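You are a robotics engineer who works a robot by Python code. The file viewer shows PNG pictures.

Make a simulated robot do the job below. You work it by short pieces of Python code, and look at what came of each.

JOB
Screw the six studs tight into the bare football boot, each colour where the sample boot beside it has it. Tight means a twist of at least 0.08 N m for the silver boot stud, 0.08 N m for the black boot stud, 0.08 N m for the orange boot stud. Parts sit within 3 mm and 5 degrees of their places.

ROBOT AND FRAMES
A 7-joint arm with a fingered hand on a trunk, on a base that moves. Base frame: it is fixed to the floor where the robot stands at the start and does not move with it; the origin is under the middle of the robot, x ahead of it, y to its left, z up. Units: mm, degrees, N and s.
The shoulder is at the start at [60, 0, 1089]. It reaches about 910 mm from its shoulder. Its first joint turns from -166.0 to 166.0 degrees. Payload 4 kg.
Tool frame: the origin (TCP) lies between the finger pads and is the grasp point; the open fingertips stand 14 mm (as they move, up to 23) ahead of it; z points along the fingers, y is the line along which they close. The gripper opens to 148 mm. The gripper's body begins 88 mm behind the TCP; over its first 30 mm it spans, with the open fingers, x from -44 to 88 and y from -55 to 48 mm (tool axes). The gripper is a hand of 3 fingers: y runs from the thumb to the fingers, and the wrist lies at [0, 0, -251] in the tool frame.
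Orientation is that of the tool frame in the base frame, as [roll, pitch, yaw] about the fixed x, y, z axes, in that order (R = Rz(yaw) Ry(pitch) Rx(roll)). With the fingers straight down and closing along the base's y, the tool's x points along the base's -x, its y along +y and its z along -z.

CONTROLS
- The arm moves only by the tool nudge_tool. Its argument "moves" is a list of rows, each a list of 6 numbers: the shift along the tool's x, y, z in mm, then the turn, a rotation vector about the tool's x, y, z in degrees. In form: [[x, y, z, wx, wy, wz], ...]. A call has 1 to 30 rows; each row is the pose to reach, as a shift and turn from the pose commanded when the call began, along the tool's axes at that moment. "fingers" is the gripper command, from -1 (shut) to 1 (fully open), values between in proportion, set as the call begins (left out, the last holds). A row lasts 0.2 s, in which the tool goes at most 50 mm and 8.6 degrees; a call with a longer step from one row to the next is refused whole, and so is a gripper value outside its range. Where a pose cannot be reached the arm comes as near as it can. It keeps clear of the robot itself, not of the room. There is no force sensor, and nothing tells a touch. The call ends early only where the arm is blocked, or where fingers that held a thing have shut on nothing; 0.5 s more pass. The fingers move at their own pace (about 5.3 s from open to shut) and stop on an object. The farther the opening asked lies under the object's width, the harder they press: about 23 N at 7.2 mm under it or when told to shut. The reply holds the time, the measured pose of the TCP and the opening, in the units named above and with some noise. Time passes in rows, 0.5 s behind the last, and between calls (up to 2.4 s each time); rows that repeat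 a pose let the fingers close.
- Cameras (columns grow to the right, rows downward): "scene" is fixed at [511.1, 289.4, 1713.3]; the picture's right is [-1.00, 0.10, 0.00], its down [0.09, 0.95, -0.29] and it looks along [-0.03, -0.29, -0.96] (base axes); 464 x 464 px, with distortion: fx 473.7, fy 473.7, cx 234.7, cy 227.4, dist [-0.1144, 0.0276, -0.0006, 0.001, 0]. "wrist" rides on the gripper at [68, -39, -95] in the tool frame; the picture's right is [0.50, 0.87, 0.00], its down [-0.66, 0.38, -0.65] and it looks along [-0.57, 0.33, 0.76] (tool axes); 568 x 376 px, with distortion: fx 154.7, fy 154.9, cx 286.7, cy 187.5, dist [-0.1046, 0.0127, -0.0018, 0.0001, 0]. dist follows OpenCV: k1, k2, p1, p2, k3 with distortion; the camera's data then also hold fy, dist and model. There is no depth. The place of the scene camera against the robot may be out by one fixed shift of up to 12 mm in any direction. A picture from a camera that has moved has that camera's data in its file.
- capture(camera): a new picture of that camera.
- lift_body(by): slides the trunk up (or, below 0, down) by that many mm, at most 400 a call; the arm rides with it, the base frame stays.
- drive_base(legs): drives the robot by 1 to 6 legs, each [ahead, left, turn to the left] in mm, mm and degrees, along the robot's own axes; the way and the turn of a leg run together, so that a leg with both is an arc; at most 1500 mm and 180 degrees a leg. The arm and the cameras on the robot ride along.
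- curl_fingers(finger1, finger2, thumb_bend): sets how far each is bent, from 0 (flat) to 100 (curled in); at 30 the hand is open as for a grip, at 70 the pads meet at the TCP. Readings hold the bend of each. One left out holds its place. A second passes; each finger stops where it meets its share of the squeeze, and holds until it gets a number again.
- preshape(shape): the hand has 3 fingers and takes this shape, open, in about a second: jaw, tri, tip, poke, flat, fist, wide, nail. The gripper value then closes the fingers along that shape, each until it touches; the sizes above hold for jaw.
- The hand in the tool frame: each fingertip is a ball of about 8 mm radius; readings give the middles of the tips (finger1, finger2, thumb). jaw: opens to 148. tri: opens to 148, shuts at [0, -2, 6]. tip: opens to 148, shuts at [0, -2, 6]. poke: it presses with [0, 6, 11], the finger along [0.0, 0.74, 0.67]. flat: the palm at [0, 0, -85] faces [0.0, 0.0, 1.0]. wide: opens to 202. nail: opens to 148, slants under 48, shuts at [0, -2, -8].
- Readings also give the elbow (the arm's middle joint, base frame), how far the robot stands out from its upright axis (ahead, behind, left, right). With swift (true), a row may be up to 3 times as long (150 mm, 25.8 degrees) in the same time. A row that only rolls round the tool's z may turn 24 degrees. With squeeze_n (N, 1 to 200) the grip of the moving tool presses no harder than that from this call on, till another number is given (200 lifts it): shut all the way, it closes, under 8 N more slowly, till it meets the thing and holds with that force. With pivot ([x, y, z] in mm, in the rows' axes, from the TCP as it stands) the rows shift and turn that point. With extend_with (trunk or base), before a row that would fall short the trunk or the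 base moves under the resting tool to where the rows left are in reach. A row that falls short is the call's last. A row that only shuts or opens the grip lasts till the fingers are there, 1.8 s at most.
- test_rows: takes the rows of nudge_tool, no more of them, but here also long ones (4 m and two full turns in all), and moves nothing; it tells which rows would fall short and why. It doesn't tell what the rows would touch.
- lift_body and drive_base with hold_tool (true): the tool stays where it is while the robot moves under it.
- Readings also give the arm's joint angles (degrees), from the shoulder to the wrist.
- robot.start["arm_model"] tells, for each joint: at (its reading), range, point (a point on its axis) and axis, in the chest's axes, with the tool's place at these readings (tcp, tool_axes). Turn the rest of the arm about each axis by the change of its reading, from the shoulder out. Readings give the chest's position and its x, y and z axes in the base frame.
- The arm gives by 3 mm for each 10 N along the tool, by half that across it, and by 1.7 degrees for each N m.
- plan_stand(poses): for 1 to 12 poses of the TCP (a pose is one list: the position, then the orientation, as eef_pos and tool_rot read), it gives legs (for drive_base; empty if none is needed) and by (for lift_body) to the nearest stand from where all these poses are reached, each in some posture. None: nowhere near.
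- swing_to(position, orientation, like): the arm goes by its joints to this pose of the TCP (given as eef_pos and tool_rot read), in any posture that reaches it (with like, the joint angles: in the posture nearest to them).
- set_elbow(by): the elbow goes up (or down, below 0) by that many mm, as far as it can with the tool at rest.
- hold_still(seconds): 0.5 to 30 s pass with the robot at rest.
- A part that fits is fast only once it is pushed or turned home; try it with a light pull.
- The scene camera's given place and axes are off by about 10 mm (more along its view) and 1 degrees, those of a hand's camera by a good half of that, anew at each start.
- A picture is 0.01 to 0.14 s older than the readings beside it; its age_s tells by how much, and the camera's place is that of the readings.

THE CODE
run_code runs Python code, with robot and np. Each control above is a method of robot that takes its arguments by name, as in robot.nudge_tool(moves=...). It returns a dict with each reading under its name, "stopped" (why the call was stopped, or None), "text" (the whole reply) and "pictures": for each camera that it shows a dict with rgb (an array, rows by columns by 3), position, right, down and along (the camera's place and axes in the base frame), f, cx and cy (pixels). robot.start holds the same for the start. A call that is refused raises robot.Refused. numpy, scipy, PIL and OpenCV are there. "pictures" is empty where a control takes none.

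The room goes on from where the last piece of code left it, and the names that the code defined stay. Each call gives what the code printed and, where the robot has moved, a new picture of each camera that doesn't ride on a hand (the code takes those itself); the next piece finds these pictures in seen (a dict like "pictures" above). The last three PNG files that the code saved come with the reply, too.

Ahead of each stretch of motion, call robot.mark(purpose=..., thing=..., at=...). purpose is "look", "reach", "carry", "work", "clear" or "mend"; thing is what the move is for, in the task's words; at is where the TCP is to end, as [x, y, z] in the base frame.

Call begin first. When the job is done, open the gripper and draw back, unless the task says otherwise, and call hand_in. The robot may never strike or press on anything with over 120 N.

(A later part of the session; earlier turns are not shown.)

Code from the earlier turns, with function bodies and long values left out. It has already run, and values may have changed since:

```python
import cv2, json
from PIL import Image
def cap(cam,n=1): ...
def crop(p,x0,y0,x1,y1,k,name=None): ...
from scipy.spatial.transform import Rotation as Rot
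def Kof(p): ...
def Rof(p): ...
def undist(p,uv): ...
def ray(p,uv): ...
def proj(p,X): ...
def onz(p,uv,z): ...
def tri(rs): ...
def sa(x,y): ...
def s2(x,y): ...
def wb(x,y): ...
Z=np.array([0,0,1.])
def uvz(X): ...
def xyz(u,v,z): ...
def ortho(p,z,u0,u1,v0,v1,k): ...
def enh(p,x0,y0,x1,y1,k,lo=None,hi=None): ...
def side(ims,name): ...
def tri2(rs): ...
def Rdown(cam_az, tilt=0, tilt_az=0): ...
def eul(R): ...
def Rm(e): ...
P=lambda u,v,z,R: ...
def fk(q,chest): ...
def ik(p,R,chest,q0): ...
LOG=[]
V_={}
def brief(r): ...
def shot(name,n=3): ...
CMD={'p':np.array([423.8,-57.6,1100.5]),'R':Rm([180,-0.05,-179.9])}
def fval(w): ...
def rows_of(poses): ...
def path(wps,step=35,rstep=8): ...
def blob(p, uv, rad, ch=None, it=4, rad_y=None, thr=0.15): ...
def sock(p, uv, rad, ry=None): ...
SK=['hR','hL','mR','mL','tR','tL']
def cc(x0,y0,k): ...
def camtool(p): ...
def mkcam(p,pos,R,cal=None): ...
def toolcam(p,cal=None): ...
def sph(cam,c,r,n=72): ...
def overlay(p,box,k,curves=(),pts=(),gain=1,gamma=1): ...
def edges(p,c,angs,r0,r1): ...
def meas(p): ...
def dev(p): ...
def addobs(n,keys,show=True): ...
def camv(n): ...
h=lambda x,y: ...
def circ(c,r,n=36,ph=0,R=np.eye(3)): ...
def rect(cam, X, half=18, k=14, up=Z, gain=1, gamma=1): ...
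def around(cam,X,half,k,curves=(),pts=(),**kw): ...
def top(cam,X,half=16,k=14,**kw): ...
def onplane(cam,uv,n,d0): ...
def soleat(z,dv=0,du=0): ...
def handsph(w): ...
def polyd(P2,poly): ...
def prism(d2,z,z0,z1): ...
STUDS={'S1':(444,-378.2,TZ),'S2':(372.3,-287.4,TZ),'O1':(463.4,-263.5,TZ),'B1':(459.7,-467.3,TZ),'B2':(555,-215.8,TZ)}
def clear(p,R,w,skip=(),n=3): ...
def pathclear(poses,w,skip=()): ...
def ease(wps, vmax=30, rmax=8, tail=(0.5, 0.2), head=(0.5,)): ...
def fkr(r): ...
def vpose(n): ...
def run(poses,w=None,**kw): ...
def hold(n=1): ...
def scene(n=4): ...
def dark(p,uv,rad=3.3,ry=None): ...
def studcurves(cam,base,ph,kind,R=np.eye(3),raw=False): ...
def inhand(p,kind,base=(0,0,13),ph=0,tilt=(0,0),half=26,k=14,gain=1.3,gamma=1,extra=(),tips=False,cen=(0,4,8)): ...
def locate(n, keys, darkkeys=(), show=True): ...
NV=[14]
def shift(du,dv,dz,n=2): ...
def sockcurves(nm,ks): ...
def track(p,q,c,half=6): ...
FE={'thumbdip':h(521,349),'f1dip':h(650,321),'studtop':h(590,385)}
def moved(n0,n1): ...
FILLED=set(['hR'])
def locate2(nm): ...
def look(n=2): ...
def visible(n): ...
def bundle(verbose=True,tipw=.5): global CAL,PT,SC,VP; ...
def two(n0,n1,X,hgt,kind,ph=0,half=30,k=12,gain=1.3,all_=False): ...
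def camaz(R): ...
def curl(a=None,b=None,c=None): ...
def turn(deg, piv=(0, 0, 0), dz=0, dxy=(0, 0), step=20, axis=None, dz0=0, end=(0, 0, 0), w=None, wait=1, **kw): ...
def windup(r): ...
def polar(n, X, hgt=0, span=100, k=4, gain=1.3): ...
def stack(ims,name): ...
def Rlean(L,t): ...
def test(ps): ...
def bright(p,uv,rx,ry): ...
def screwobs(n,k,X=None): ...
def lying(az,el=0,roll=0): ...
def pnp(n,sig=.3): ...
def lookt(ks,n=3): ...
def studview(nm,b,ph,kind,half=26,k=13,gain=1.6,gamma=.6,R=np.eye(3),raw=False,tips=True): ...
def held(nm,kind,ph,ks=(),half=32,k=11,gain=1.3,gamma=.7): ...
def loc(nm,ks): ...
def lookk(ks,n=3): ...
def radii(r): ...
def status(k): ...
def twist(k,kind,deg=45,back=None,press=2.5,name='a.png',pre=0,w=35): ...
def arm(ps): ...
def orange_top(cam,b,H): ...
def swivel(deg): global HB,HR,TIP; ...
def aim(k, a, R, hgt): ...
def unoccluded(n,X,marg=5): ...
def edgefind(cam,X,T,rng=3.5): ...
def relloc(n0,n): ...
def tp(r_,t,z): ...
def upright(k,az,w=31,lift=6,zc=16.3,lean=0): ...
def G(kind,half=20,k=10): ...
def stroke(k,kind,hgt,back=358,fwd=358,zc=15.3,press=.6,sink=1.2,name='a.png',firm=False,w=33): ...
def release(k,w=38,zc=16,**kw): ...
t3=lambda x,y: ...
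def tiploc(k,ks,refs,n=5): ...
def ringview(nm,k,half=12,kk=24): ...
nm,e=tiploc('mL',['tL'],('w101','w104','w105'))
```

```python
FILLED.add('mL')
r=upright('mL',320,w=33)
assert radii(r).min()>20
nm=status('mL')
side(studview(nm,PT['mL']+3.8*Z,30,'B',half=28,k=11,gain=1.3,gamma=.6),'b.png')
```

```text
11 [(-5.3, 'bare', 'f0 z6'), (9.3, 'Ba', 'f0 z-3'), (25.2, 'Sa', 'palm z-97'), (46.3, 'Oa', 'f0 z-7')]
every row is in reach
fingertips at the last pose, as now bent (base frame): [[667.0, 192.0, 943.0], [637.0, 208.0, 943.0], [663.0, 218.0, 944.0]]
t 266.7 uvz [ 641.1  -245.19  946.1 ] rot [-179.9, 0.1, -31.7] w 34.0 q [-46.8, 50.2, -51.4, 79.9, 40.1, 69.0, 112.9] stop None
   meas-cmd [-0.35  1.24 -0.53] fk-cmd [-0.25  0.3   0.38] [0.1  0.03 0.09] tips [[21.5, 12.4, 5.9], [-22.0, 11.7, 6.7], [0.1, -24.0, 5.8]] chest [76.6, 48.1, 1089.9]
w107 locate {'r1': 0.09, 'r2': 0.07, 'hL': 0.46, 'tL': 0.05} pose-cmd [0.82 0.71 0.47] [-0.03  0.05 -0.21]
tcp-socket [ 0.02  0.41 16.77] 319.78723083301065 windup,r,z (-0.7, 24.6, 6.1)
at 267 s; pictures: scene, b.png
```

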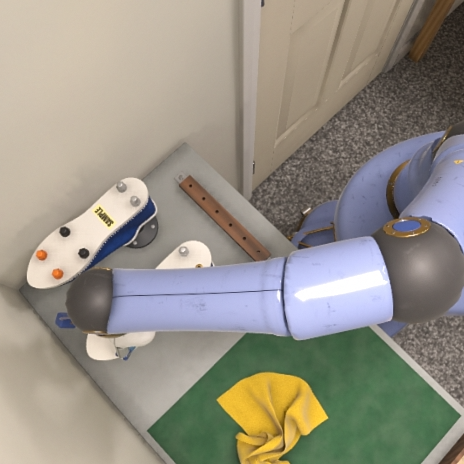

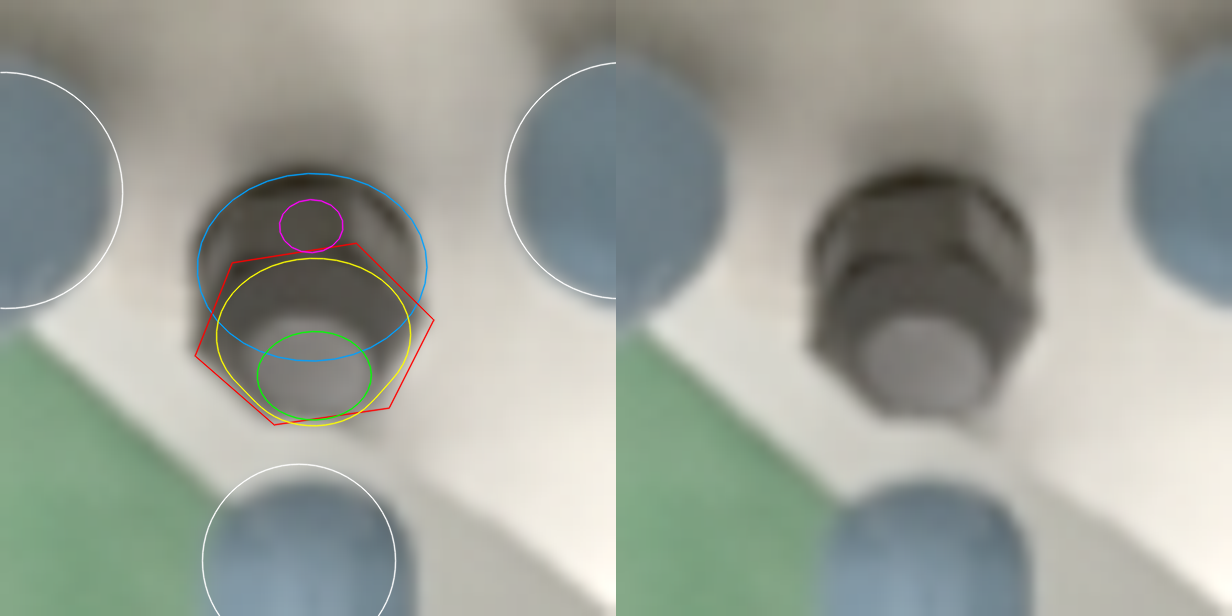

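```python
for i in (61,62,63,64,65,91,92,94,97,98,100): print(i,round(camaz(LOG[i]['cmd'][1])),LOG[i]['joint angles'])
t=robot.test_rows(moves=[[0,0,0,0,0,-float(x)] for x in (60,120,180,240,270,280,290,300,305,310)]);print(t['text'][:300])
```

```text
61 240 [-14.4, 43.4, -4.9, 73.2, 3.8, 63.6, -149.2]
62 240 [-14.4, 43.5, -4.9, 73.1, 3.7, 63.6, -149.1]
63 250 [-45.8, 63.6, -70.6, 73.5, 58.9, 80.6, 171.3]
64 250 [-14.0, 43.8, -4.1, 72.8, 3.0, 63.6, -158.7]
65 252 [-46.2, 64.3, -71.5, 73.6, 59.6, 81.3, 169.1]
91 315 [-36.0, 62.3, -54.1, 55.4, 47.4, 79.9, 120.1]
92 257 [-14.1, 52.5, -0.4, 56.2, 1.1, 70.0, -162.2]
94 261 [-38.3, 65.1, -61.2, 56.4, 54.2, 81.7, 171.4]
97 259 [-14.0, 52.5, -0.3, 56.1, 1.0, 70.5, -164.2]
98 261 [-38.1, 65.1, -61.2, 56.3, 54.2, 81.8, 171.3]
100 219 [-18.4, 52.6, -9.7, 56.7, 8.9, 70.0, -128.0]
every row is in reach
fingertips at the last pose, as now bent (base frame): [[647.0, 183.0, 941.0], [640.0, 225.0, 941.0], [679.0, 209.0, 941.0]]
at 267 s; pictures: scene
```

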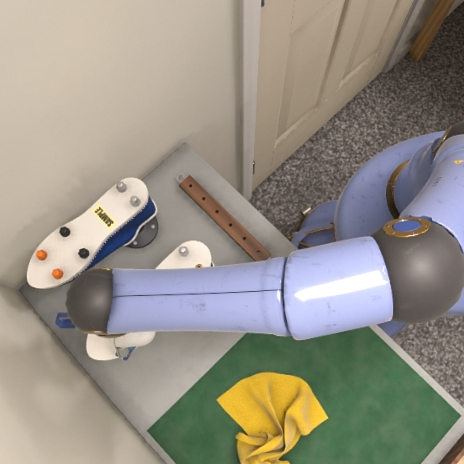

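```python
turn(-305,step=23.9,dz0=-.3)
n0=status('mL');e=uvz(VP[n0][0]-PT['mL'])
assert 14.5<e[2]<17.6 and np.hypot(*e[:2])<2
r=turn(355,w=8,wait=3,dz0=-.9,dz=-1.2,dxy=-.6*e[:2],step=21)
nm=status('mL')
side(studview(n0,PT['mL']+3.8*Z,29,'B',**G('B'))+studview(nm,PT['mL']+2.5*Z,34,'B',**G('B')),'a.png')
```

```text
t 270.2 uvz [ 643.72 -245.1   947.  ] rot [-180.0, 0.0, -86.7] w 34.1 q [-6.7, 40.6, 15.8, 79.7, -11.8, 61.3, -158.6] stop None
   fk-cmd [1.3  0.69 1.96] [-0.12  0.04 -0.09] tips [[21.5, 12.4, 5.9], [-22.0, 11.7, 6.7], [0.1, -24.0, 5.8]] [61.0, 61.0, 61.0]
w108 locate {'hL': 0.03} pose-cmd [2.09 1.32 1.07] [-0.08 -0.06 -0.13]
tcp-socket [ 1.29  1.02 17.07] 264.8690356426825 windup,r,z (-0.7, 24.6, 6.1)
t 275.4 uvz [ 641.85 -245.53  944.1 ] rot [-179.9, 0.3, -81.7] w 17.0 q [-50.9, 54.9, -60.9, 80.5, 48.9, 72.7, 158.0] stop None
   fk-cmd [0.24 0.3  1.12] [ 0.24 -0.3   0.01] tips [[13.0, 7.9, 4.7], [-12.1, 6.4, 4.7], [-0.4, -15.3, 5.3]] [67.0, 68.0, 65.0]
w109 locate {'hL': 0.02} pose-cmd [0.73 0.72 0.43] [ 0.22 -0.32  0.07]
tcp-socket [-0.85 -0.19 14.33] 270.06663243333145 windup,r,z (-0.6, 14.7, 4.9)
at 275 s; pictures: scene, a.png
```

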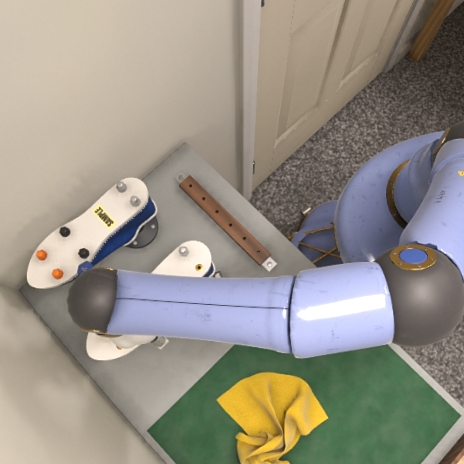

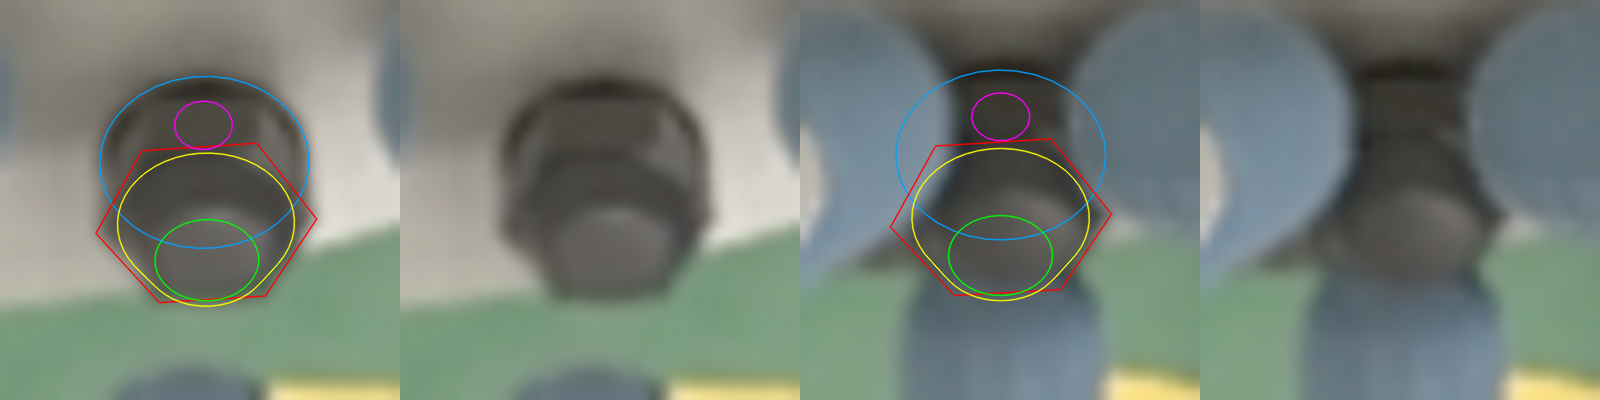

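```python
nm=stroke('mL','B',2.5,back=358,fwd=358,zc=14.5,w=38,name='b.png')
```

```text
t 276.4 uvz [ 641.77 -246.11  943.3 ] rot [180.0, 0.3, -81.4] w 34.0 q [-50.8, 54.9, -60.8, 80.5, 48.8, 72.7, 157.8] stop None
   meas-cmd [ 1.1   0.94 -2.03] fk-cmd [-0.48 -0.21 -0.5 ] [ 0.27 -0.21  0.2 ] tips [[20.4, 10.5, 4.8], [-19.8, 10.2, 4.0], [0.4, -23.8, 4.9]] chest [77.1, 47.6, 1089.9]
t 280.3 uvz [ 641.01 -246.27  944.  ] rot [179.9, -0.2, -83.4] w 39.4 q [-6.8, 40.8, 15.4, 79.8, -11.6, 61.1, -162.3] stop None
   fk-cmd [ 0.22 -1.31  0.06] [-0.08  0.2   0.32] tips [[22.9, 14.0, 5.2], [-24.8, 13.8, 5.4], [0.2, -27.8, 5.4]] [60.0, 59.0, 59.0]
w110 locate {'hL': 0.02} pose-cmd [ 1.2   0.17 -0.15] [-0.07  0.16  0.21]
tcp-socket [-0.37 -0.74 14.35] 268.2154577646267
t 285.9 uvz [ 641.49 -245.5   943.1 ] rot [-179.7, 0.1, -81.4] w 17.9 q [-50.8, 54.7, -60.5, 80.5, 48.4, 72.2, 158.2] stop None
   fk-cmd [1.25 0.98 0.69] [-0.08 -0.37  0.09] tips [[13.1, 6.2, 5.5], [-12.4, 7.7, 4.7], [-0.3, -14.7, 4.0]] [67.0, 67.0, 65.0]
w111 locate {'hL': 0.04} pose-cmd [ 0.24 -0.45  0.49] [-0.08 -0.38  0.32]
tcp-socket [-1.11 -0.92 13.19] 270.31749182481093 windup,r,z (2.6, 14.6, 4.7)
at 286 s; pictures: scene, b.png
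```

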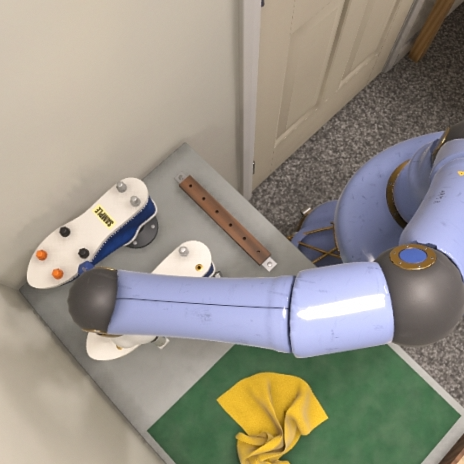

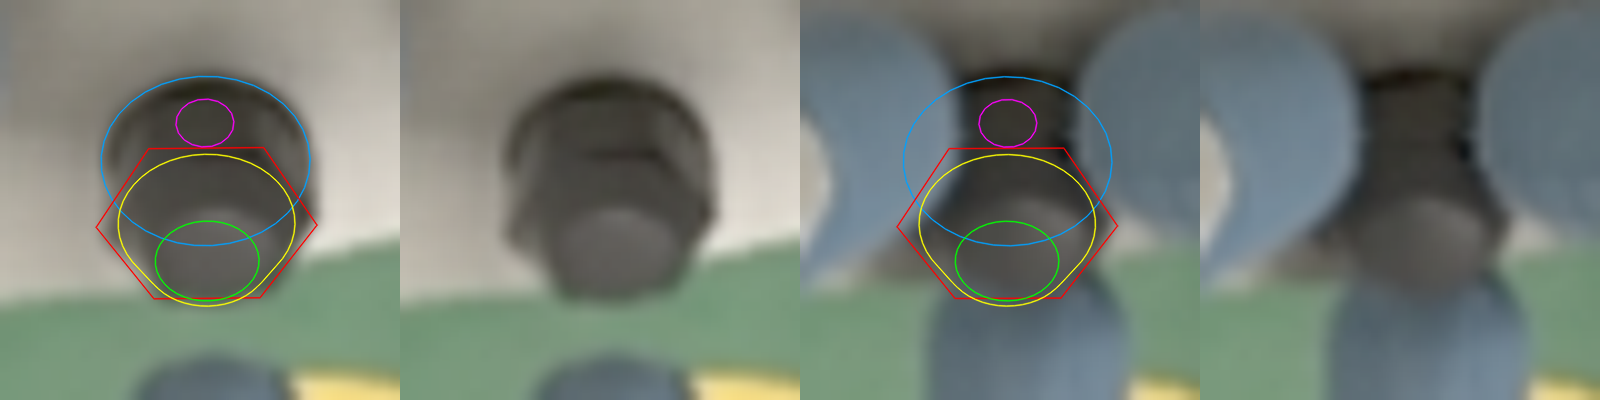

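```python
CMD_=None
nm=stroke('mL','B',1.25,back=358,fwd=358,zc=14.9,press=.8,sink=.8,w=40,name='a.png')
```

```text
t 286.9 uvz [ 640.92 -244.29  944.5 ] rot [-179.8, 0.1, -81.3] w 35.3 q [-50.8, 54.6, -60.5, 80.4, 48.2, 72.4, 158.1] stop None
   meas-cmd [ 0.02  2.32 -1.23] fk-cmd [ 1.11  1.23 -0.97] [-0.05 -0.24  0.33] tips [[20.9, 10.8, 4.8], [-21.2, 11.6, 4.4], [0.1, -25.3, 5.2]] chest [76.7, 49.9, 1088.4]
t 290.7 uvz [ 640.67 -244.6   944.3 ] rot [-179.9, 0.2, -83.5] w 40.8 q [-6.5, 40.6, 15.8, 80.2, -11.6, 60.8, -162.1] stop None
   fk-cmd [ 0.88  1.58 -0.87] [ 0.09 -0.02  0.2 ] tips [[23.7, 13.3, 5.9], [-24.2, 14.6, 6.1], [0.0, -28.8, 5.5]] [59.0, 59.0, 59.0]
w112 locate {'hL': 0.02} pose-cmd [ 0.54  1.51 -0.71] [0.08 0.03 0.19]
tcp-socket [-0.81  1.04 14.19] 268.19097306214314
t 296.2 uvz [ 643.45 -243.99  947.5 ] rot [-179.8, 0.5, -81.9] w 14.7 q [-50.6, 54.8, -60.6, 79.8, 48.5, 73.0, 158.8] stop None
   fk-cmd [2.19 2.76 3.08] [ 0.21 -0.29 -0.29] tips [[14.9, 4.4, 6.1], [-10.5, 3.2, 3.7], [0.1, -13.2, 5.4]] [66.0, 70.0, 66.0]
w113 locate {'hL': 0.03, 'tL': 0.04} pose-cmd [2.67 2.08 4.03] [ 0.2  -0.33 -0.07]
tcp-socket [ 1.81  0.99 17.33] 269.9327014538952 windup,r,z (1.6, 13.1, 5.1)
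at 296 s; pictures: scene, a.png
```

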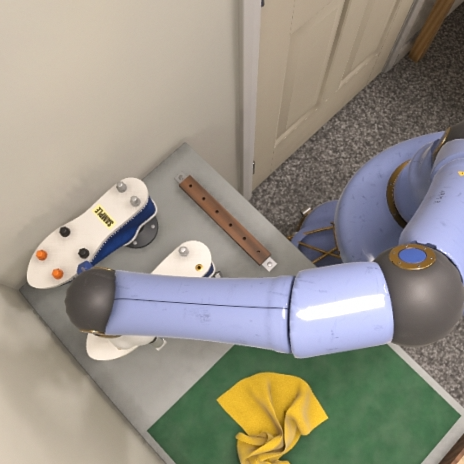

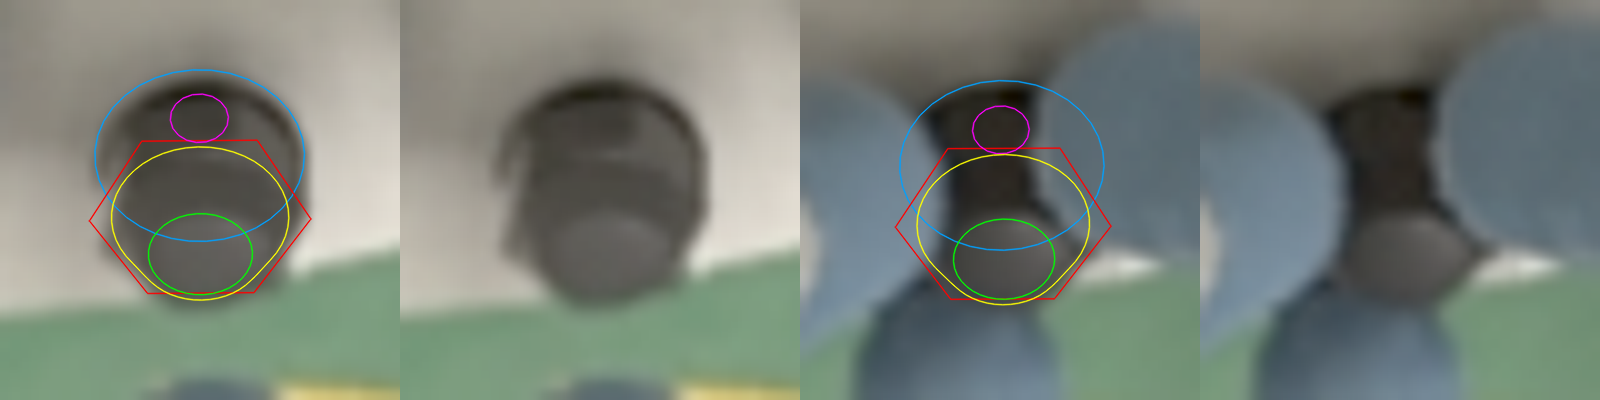

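```python
release('mL',40,16)
turn(-190,dz0=-1.2,step=23.9,squeeze_n=200)
nm=status('mL')
side(studview(nm,PT['mL'],30,'B',half=20,k=14,gain=1.3,gamma=.6,tips=False),'b.png')
polar(nm,PT['mL']).save('c.png')
```

```text
t 297.3 uvz [ 641.12 -245.97  945.8 ] rot [-180.0, 0.2, -81.7] w 39.2 q [-50.6, 54.8, -60.6, 79.9, 48.2, 72.9, 158.6] stop None
   meas-cmd [-0.27  1.26 -0.53] fk-cmd [ 0.87  1.01 -0.42] [ 0.02 -0.05 -0.09] tips [[23.1, 12.3, 6.0], [-24.2, 14.0, 5.0], [-0.2, -26.1, 5.5]] chest [76.7, 49.8, 1088.8]
t 299.8 uvz [ 641.16 -245.11  945.9 ] rot [179.8, 0.0, 108.5] w 41.2 q [-31.3, 41.4, -23.0, 80.3, 17.2, 61.5, -13.1] stop None
   fk-cmd [1.09 2.77 0.35] [-0.02 -0.25  0.15] tips [[23.1, 12.7, 6.2], [-24.9, 13.5, 4.4], [-0.3, -27.8, 6.0]] [59.0, 59.0, 59.0]
w114 locate {'r5': 0.06, 'hL': 0.05} pose-cmd [0.65 2.27 0.82] [ 0.11 -0.22  0.09]
tcp-socket [-0.21  1.18 15.62] 100.09455016477938 windup,r,z (0.1, 27.5, 5.5)
at 300 s; pictures: scene, b.png, c.png
```

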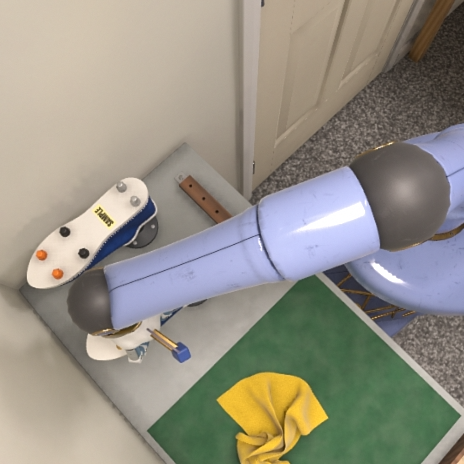

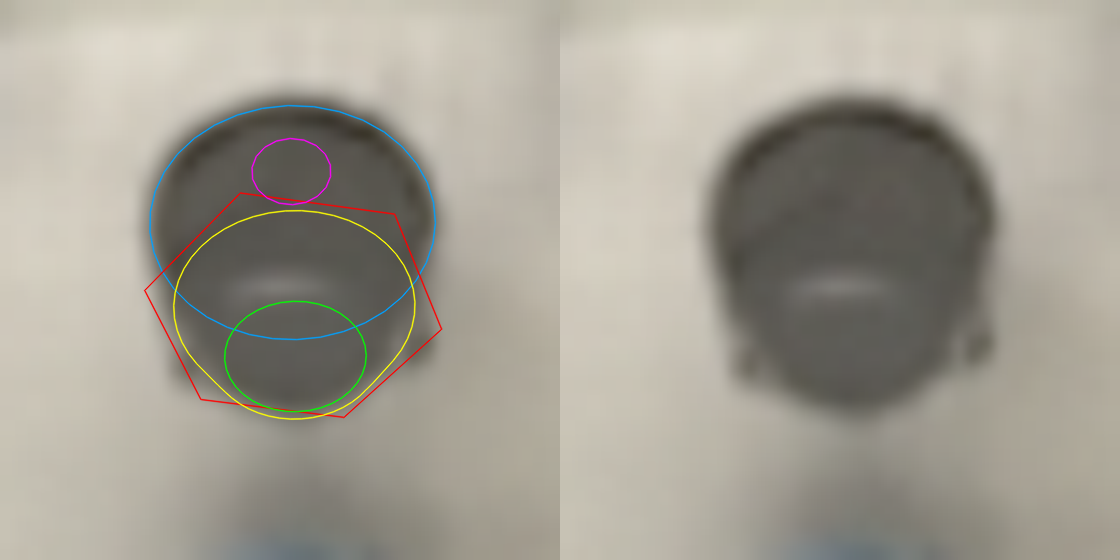

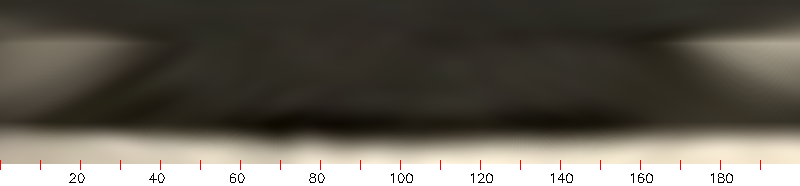

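```python
def firm(k,pre,deg,zc=14.7,press=2.6,off=(0,0)):
    n0='w%d'%NV[0];e=uvz(VP[n0][0]-PT[k])-[*off,0]
    turn(pre if pre else .01,dz0=zc-e[2],dxy=-.7*e[:2])
    r=turn(deg,w=0,wait=4,dz0=-press,step=12);print('WINDUP',windup(r));return n0,status(k)
n0,nm=firm('mL',20,66)
side(studview(n0,PT['mL'],16,'B',**G('B'))+studview(nm,PT['mL'],16,'B',**G('B')),'a.png')
```

```text
t 300.8 uvz [ 640.8 -247.5  944. ] rot [179.7, -0.1, 88.5] w 41.2 q [-33.5, 42.4, -26.9, 80.0, 20.3, 62.1, 4.9] stop None
   fk-cmd [1.73 2.08 0.39] [-0.03 -0.29  0.08] tips [[23.9, 13.7, 6.0], [-24.9, 13.5, 4.4], [-0.3, -27.8, 6.0]] [60.0, 59.0, 59.0]
t 304.6 uvz [ 640.93 -245.57  944.9 ] rot [-179.9, -0.1, 22.5] w 12.8 q [-41.7, 46.5, -41.3, 80.1, 32.1, 65.3, 63.4] stop None
   fk-cmd [-0.33  3.53  3.56] [ 0.2  -0.19  0.22] tips [[12.7, 3.1, 5.2], [-7.4, 10.9, 5.0], [0.2, -13.0, 4.6]] [68.0, 68.0, 66.0]
WINDUP (13.9, 12.9, 4.9)
w115 locate {'r1': 1.06, 'r6': 0.19, 'hL': 0.07, 'tL': 0.03} pose-cmd [0.95 2.48 3.3 ] [ 0.08 -0.18  0.75]
tcp-socket [ 0.23  0.56 14.58] 14.754774157555046 windup,r,z (13.9, 12.9, 4.9)
at 305 s; pictures: scene, a.png
```

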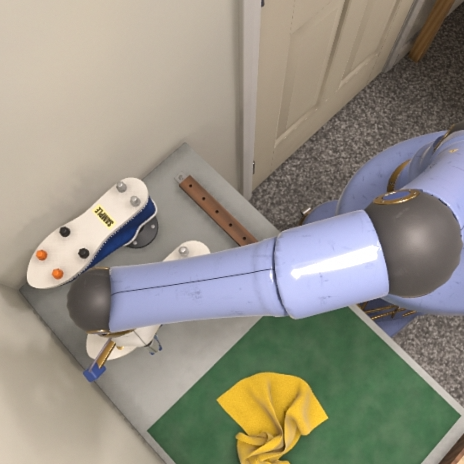

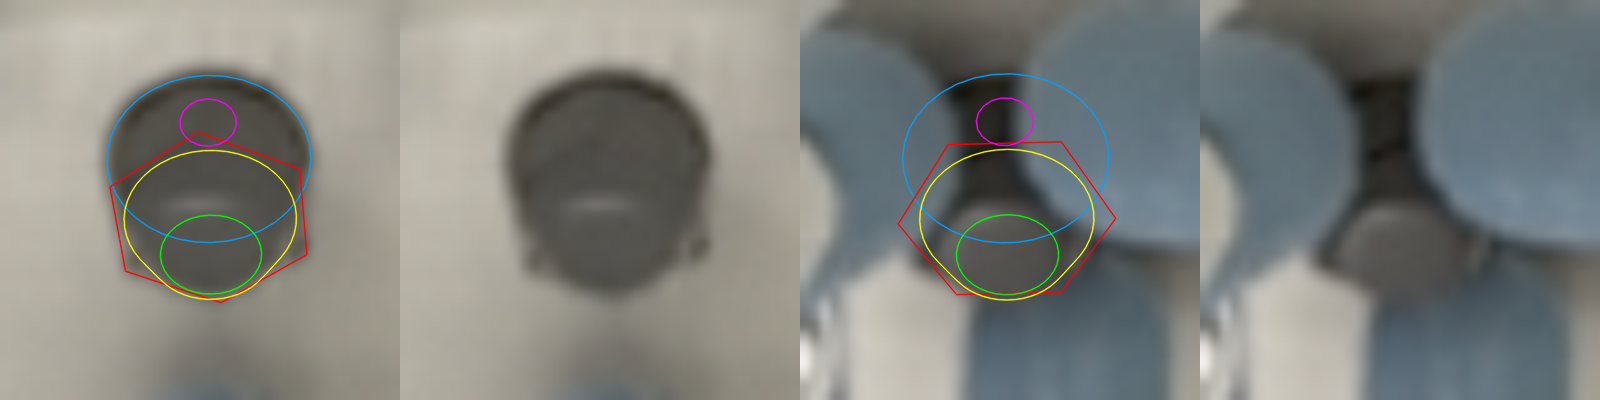

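```python
r=turn(40,step=8);print('WINDUP',windup(r));nm=status('mL')
side(studview('w115',PT['mL'],40,'B',**G('B'))+studview(nm,PT['mL'],40,'B',**G('B')),'b.png')
```

```text
t 306.1 uvz [ 642.21 -249.26  944.6 ] rot [-179.8, -0.2, -17.3] w 12.9 q [-45.1, 49.3, -48.5, 79.8, 38.0, 67.5, 99.6] stop None
   fk-cmd [ 0.82 -1.03  2.91] [-0.06 -0.26  0.38] tips [[10.5, 2.2, 3.9], [-7.9, 11.8, 4.9], [0.2, -13.9, 4.3]] [70.0, 68.0, 66.0]
WINDUP (14.5, 12.8, 4.4)
w116 locate {'hL': 0.05, 'tL': 0.04} pose-cmd [ 2.62 -0.59  3.18] [-0.08 -0.15  0.21]
tcp-socket [ 1.91 -2.51 14.46] 334.2095702024774 windup,r,z (14.5, 12.8, 4.4)
at 306 s; pictures: scene, b.png
```

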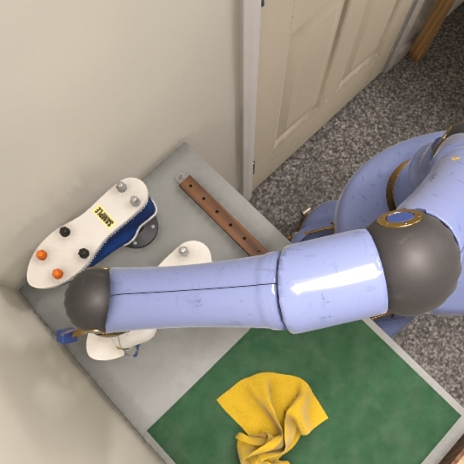

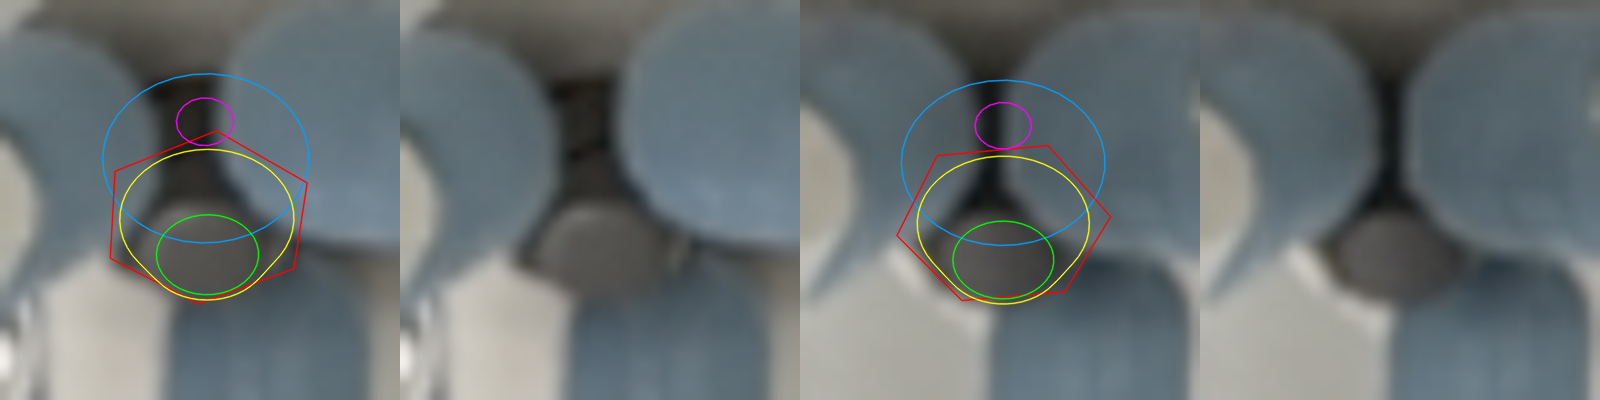

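```python
def lag(r):
    Rc=r['cmd'][1];return [round(float(-Rot.from_matrix(Rc.T@R_).as_rotvec(degrees=True)[2]),2) for R_ in (fkr(r)[1],Rm(r['tool_rot']))]
prev=None
for i,r in enumerate(LOG):
    if 'cmd' not in r: continue
    c=r['cmd'][0];k=min(SK,key=lambda k:np.linalg.norm(c-PT[k]))
    if np.linalg.norm(c-PT[k])<20 and abs(r['cmd'][1][2,2])>.99:
        wu=windup(r);dq=r['joint angles'][6]-LOG[i-1]['joint angles'][6]
        if dq>3: print(i,k,'dq7',round(dq),'wu',wu,'lag',lag(r))
rs=[robot.capture(camera='wrist') for _ in range(2)];print(rs[0].keys());print(rs[0]['text'][:600])
```

```text
17 hR dq7 79 wu (3.2, 13.8, 3.6) lag [0.2, 0.15]
18 hR dq7 101 wu (5.8, 13.5, 3.5) lag [0.47, 0.45]
19 hR dq7 122 wu (3.1, 13.3, 3.6) lag [0.27, 0.25]
28 hR dq7 130 wu (6.9, 14.8, 8.1) lag [0.27, 0.25]
29 hR dq7 174 wu (11.9, 17.0, 8.5) lag [0.15, -0.05]
33 hR dq7 312 wu (0.5, 13.2, 5.9) lag [-0.26, -0.25]
35 hR dq7 318 wu (5.2, 10.8, 4.2) lag [-0.36, -0.35]
39 hR dq7 21 wu (3.2, 13.9, 5.7) lag [-0.15, -0.15]
40 hR dq7 43 wu (0.4, 13.6, 5.7) lag [0.04, 0.05]
41 hR dq7 45 wu (13.6, 10.8, 4.3) lag [0.2, 0.25]
43 hR dq7 10 wu (-0.8, 21.6, 5.9) lag [0.27, 0.25]
47 hR dq7 14 wu (6.5, 13.7, 4.8) lag [-0.05, -0.05]
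48 hR dq7 13 wu (14.0, 12.9, 4.9) lag [0.18, 0.35]
49 hR dq7 14 wu (11.9, 12.8, 4.3) lag [0.45, 0.45]
52 hR dq7 60 wu (25.8, 12.3, 3.0) lag [0.25, 0.35]
63 mR dq7 320 wu (0.4, 14.0, 4.6) lag [-0.11, -0.15]
65 mR dq7 328 wu (1.1, 13.2, 4.0) lag [-0.09, -0.05]
67 mR dq7 243 wu (-3.3, 10.3, 1.5) lag [0.27, 0.35]
70 mR dq7 18 wu (-0.6, 20.7, 6.1) lag [0.05, 0.05]
71 mR dq7 208 wu (39.8, 10.8, 3.3) lag [-0.09, 0.05]
75 mR dq7 41 wu (20.4, 15.3, 4.7) lag [0.22, 0.26]
80 mR dq7 74 wu (36.4, 11.0, 0.1) lag [0.15, 0.16]
91 tR dq7 53 wu (1.3, 23.0, 5.9) lag [-0.0, -0.05]
94 tR dq7 333 wu (-1.4, 14.3, 4.9) lag [0.11, 0.14]
98 tR dq7 336 wu (1.5, 14.4, 5.4) lag [0.09, 0.24]
101 tR dq7 196 wu (3.9, 12.8, 5.0) lag [0.02, 0.05]
102 tR dq7 50 wu (4.4, 13.3, 5.3) lag [-0.07, -0.05]
103 tR dq7 50 wu (1.5, 13.9, 4.9) lag [0.19, 0.05]
106 tR dq7 83 wu (17.4, 13.2, 5.1) lag [-0.01, 0.05]
107 tR dq7 34 wu (-2.1, 10.1, 3.4) lag [0.02, 0.15]
111 tR dq7 62 wu (30.3, 11.7, 2.2) lag [0.55, 0.55]
115 tR dq7 48 wu (27.1, 10.6, 3.5) lag [0.37, 0.25]
127 mL dq7 76 wu (-0.7, 24.6, 6.1) lag [0.09, -0.05]
129 mL dq7 317 wu (-0.6, 14.7, 4.9) lag [0.01, -0.05]
132 mL dq7 320 wu (2.6, 14.6, 4.7) lag [0.09, 0.25]
135 mL dq7 321 wu (1.6, 13.1, 5.1) lag [-0.29, -0.25]
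138 mL dq7 18 wu (-0.3, 27.9, 5.5) lag [0.08, 0.15]
139 mL dq7 58 wu (13.9, 12.9, 4.9) lag [0.22, 0.15]
140 mL dq7 36 wu (14.5, 12.8, 4.4) lag [0.38, 0.35]
dict_keys(['stopped', 'text', 'taken', 'pictures'])
taken
at 306 s; pictures: none, as the robot has not moved
```

```python
release('mL',40,15.6)
turn(-70,dz0=-.6,step=20)
n0=status('mL')
side(studview(n0,PT['mL'],40,'B',half=20,k=14,gain=1.3,gamma=.6,tips=False),'a.png')
```

```text
t 307.2 uvz [ 641.77 -246.11  947.3 ] rot [-179.9, 0.0, -17.4] w 39.6 q [-45.3, 49.0, -48.6, 80.0, 37.9, 67.8, 99.9] stop None
   meas-cmd [0.24 1.94 1.37] fk-cmd [-0.35  1.24  0.49] [ 0.13 -0.15  0.16] tips [[22.6, 13.1, 5.5], [-22.0, 14.5, 5.6], [-0.9, -27.2, 5.8]] chest [76.2, 48.8, 1089.7]
t 308.8 uvz [ 642.21 -247.98  945.1 ] rot [179.9, 0.0, 52.7] w 40.3 q [-37.7, 44.2, -34.2, 79.9, 25.7, 63.6, 37.2] stop None
   fk-cmd [-0.3   0.1   0.04] [-0.25 -0.02  0.25] tips [[24.6, 13.5, 5.7], [-24.5, 13.4, 6.1], [0.1, -27.3, 5.7]] [59.0, 60.0, 59.0]
w117 locate {'hL': 0.08, 'tL': 0.03} pose-cmd [0.94 1.19 0.45] [-0.18  0.07 -0.19]
tcp-socket [ 0.23 -0.73 15.45] 43.8150283794933 windup,r,z (-0.1, 27.8, 5.8)
at 309 s; pictures: scene, a.png
```

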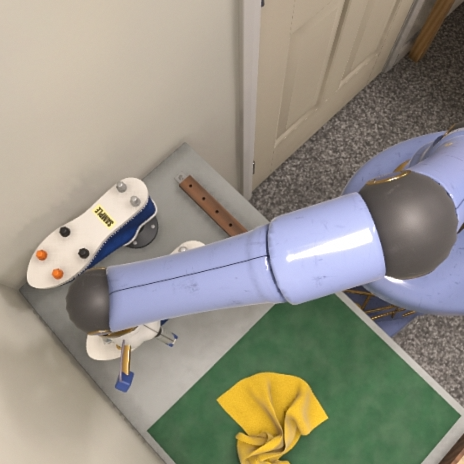

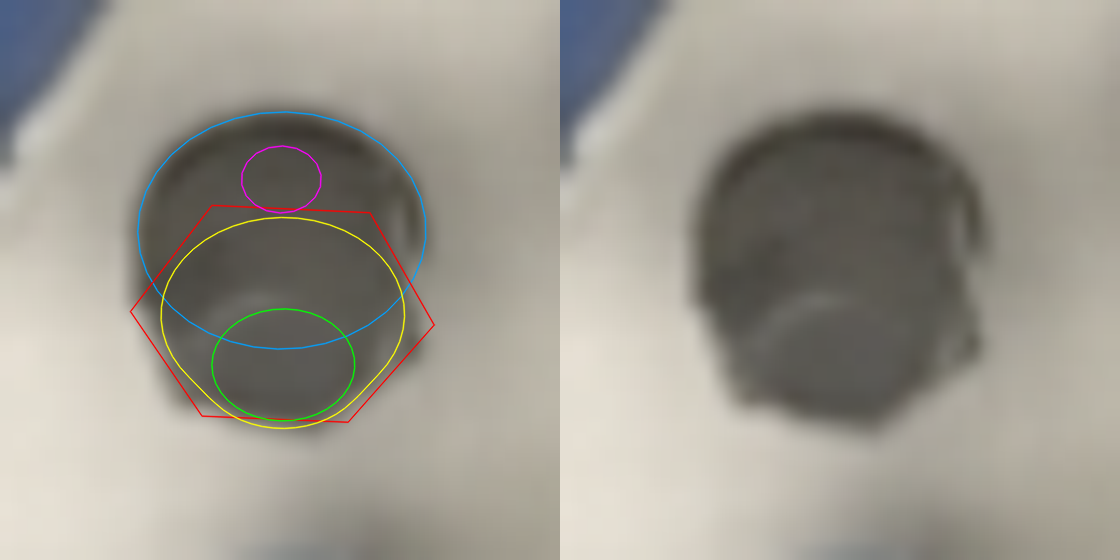

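```python
n0,n1=firm('mL',8,60,zc=14.5,press=2.6);print(lag(LOG[-1]))
robot.mark(purpose='clear',thing='black boot stud',at=list(PT['mL']+17*Z))
release('mL',40,17)
nm=status('mL')
side(studview(n0,PT['mL'],30,'B',**G('B'))+studview(n1,PT['mL'],30,'B',**G('B'))[:1]+studview(nm,PT['mL'],30,'B',**G('B')),'b.png')
```

```text
t 309.7 uvz [ 642.14 -247.42  944.8 ] rot [179.9, 0.0, 44.6] w 40.2 q [-38.7, 44.6, -35.7, 80.0, 27.0, 63.9, 44.5] stop None
   fk-cmd [0.06 1.26 0.74] [-0.16 -0.03  0.27] tips [[24.1, 13.6, 5.6], [-24.5, 13.4, 6.1], [0.1, -27.3, 5.7]] [59.0, 60.0, 59.0]
t 313.6 uvz [ 644.11 -247.19  944.2 ] rot [-179.6, -0.2, -15.4] w 14.6 q [-44.7, 48.9, -47.7, 79.9, 37.5, 67.2, 98.1] stop None
   fk-cmd [ 1.83 -1.28  2.8 ] [ 0.1  -0.39  0.13] tips [[10.4, -0.7, 2.3], [-6.5, 13.1, 3.4], [-0.8, -12.8, 5.2]] [71.0, 69.0, 66.0]
WINDUP (24.0, 12.5, 3.6)
w118 locate {'hL': 0.05, 'tL': 0.02} pose-cmd [ 2.82 -0.52  2.52] [ 0.07 -0.36 -0.07]
tcp-socket [ 1.95 -1.93 13.97] 335.92547762226144 windup,r,z (24.0, 12.5, 3.6)
[0.13, 0.25]
t 314.7 uvz [ 642.46 -246.53  948.5 ] rot [-179.7, -0.1, -15.3] w 37.5 q [-45.7, 49.3, -49.5, 79.9, 38.7, 68.3, 97.5] stop None
   meas-cmd [1.09 1.01 1.17] fk-cmd [0.73 1.1  0.18] [ 0.25 -0.2   0.13] tips [[23.9, 12.8, 4.6], [-20.2, 16.2, 4.9], [0.1, -26.5, 6.4]] chest [76.7, 49.2, 1089.7]
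w119 locate {'hL': 0.05, 'tL': 0.03} pose-cmd [1.54 1.48 0.5 ] [ 0.17 -0.18 -0.11]
tcp-socket [ 0.67  0.07 17.5 ] 335.8857026311674 windup,r,z (3.4, 26.5, 5.3)
at 315 s; pictures: scene, b.png
```

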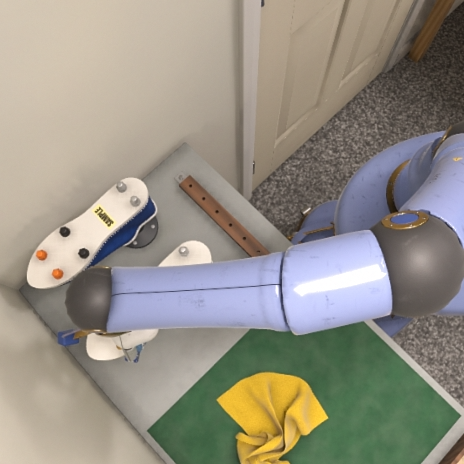

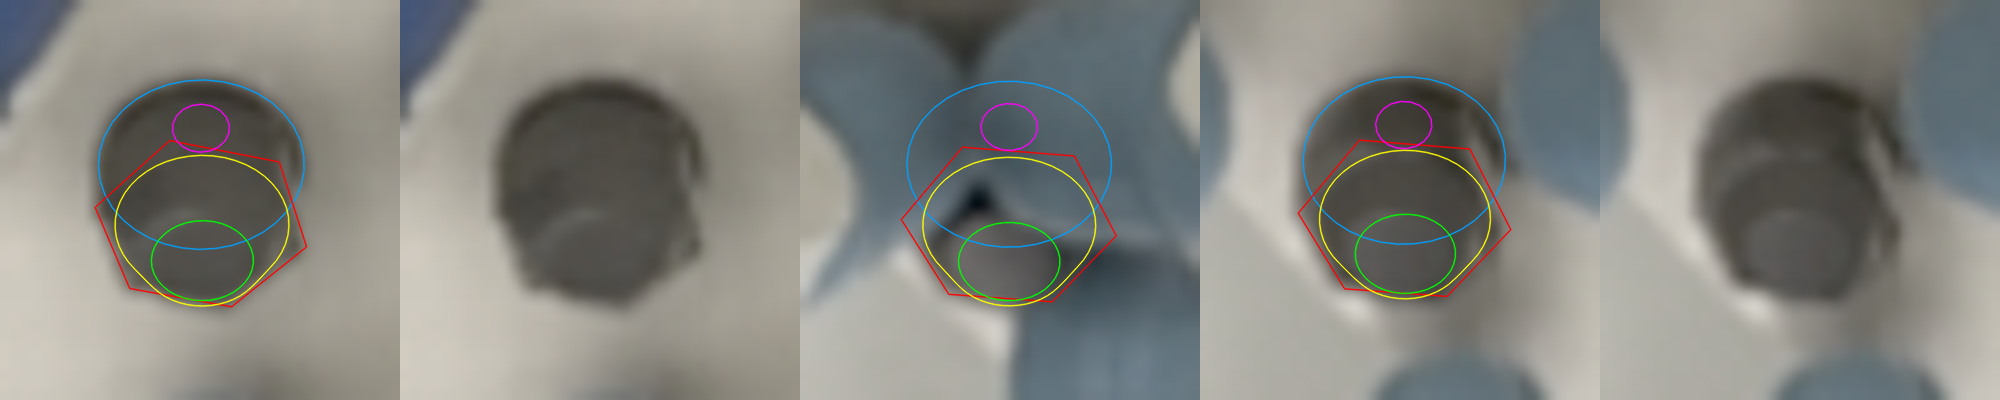

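```python
STUDS['Bb']=(*uvz(PT['mL'])[:2],930.)
O2=xyz(599,-449,787)
ims=[]
for n in ('w8','w9','w19','w56','w57','w90','w114','w113','w117','w119','w109','w93'):
    cam=camv(n);c=proj(cam,O2)[0]
    if not(20<c[0]<548 and 20<c[1]<356): print(n,'out');continue
    im=around(cam,O2,16,12,gain=1.6,gamma=.7);a_=np.array(im);cv2.putText(a_,n,(5,20),0,.7,(255,255,0),2);ims.append(Image.fromarray(a_))
def grid(ims,n,name):
    W=max(i.width for i in ims);H=max(i.height for i in ims);o=Image.new('RGB',(W*n,H*((len(ims)+n-1)//n)))
    for j,i in enumerate(ims):o.paste(i,(W*(j%n),H*(j//n)))
    o.save(name)
grid(ims,4,'a.png')
```

```text
w113 out
w109 out
at 315 s; pictures: a.png
```

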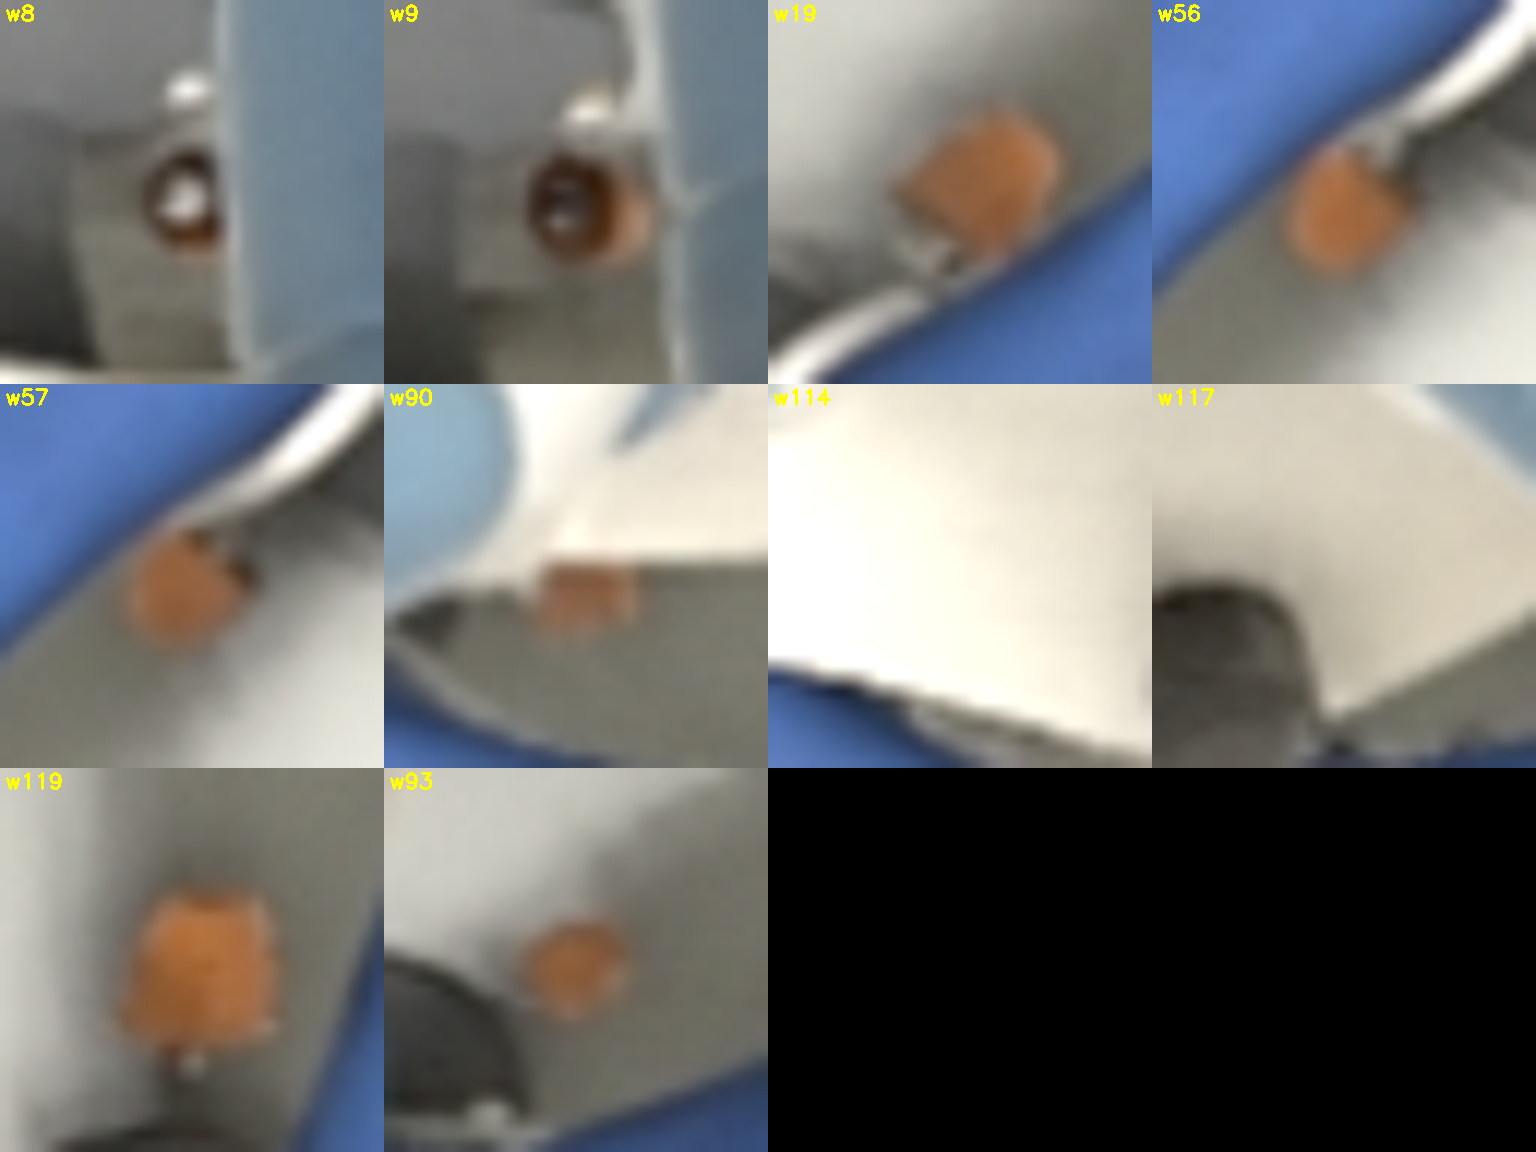

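```python
nm=status('mL');V_[nm]['rgb']=cap('wrist',8)['rgb']
ims=[]
for n in ('w19','w56','w93',nm):
    cam=camv(n);a_=ortho(cam,787,560,640,-490,-410,6);a_=(255*(np.clip(a_*1.6,0,255)/255)**.7).astype(np.uint8)
    for u in range(570,640,10):cv2.line(a_,(0,(640-u)*6),(8,(640-u)*6),(255,255,0));cv2.putText(a_,str(u),(10,(640-u)*6+4),0,.4,(255,255,0))
    for v in range(-480,-410,10):cv2.line(a_,((-410-v)*6,0),((-410-v)*6,8),(255,255,0));cv2.putText(a_,str(v),((-410-v)*6-20,20),0,.4,(255,255,0))
    ims.append(Image.fromarray(a_))
side(ims,'a.png')
overlay(V_[nm],(0,0,568,376),3,gain=1.2,gamma=.7).save('b.png')
overlay(V_['w93'],(0,0,568,376),3,gain=1.2,gamma=.7).save('c.png')
```

```text
w120 locate {'hL': 0.05, 'tL': 0.03} pose-cmd [1.54 1.48 0.5 ] [ 0.17 -0.18 -0.12]
tcp-socket [ 0.67  0.07 17.5 ] 335.8830425991372 windup,r,z (3.4, 26.5, 5.3)
at 315 s; pictures: a.png, b.png, c.png
```

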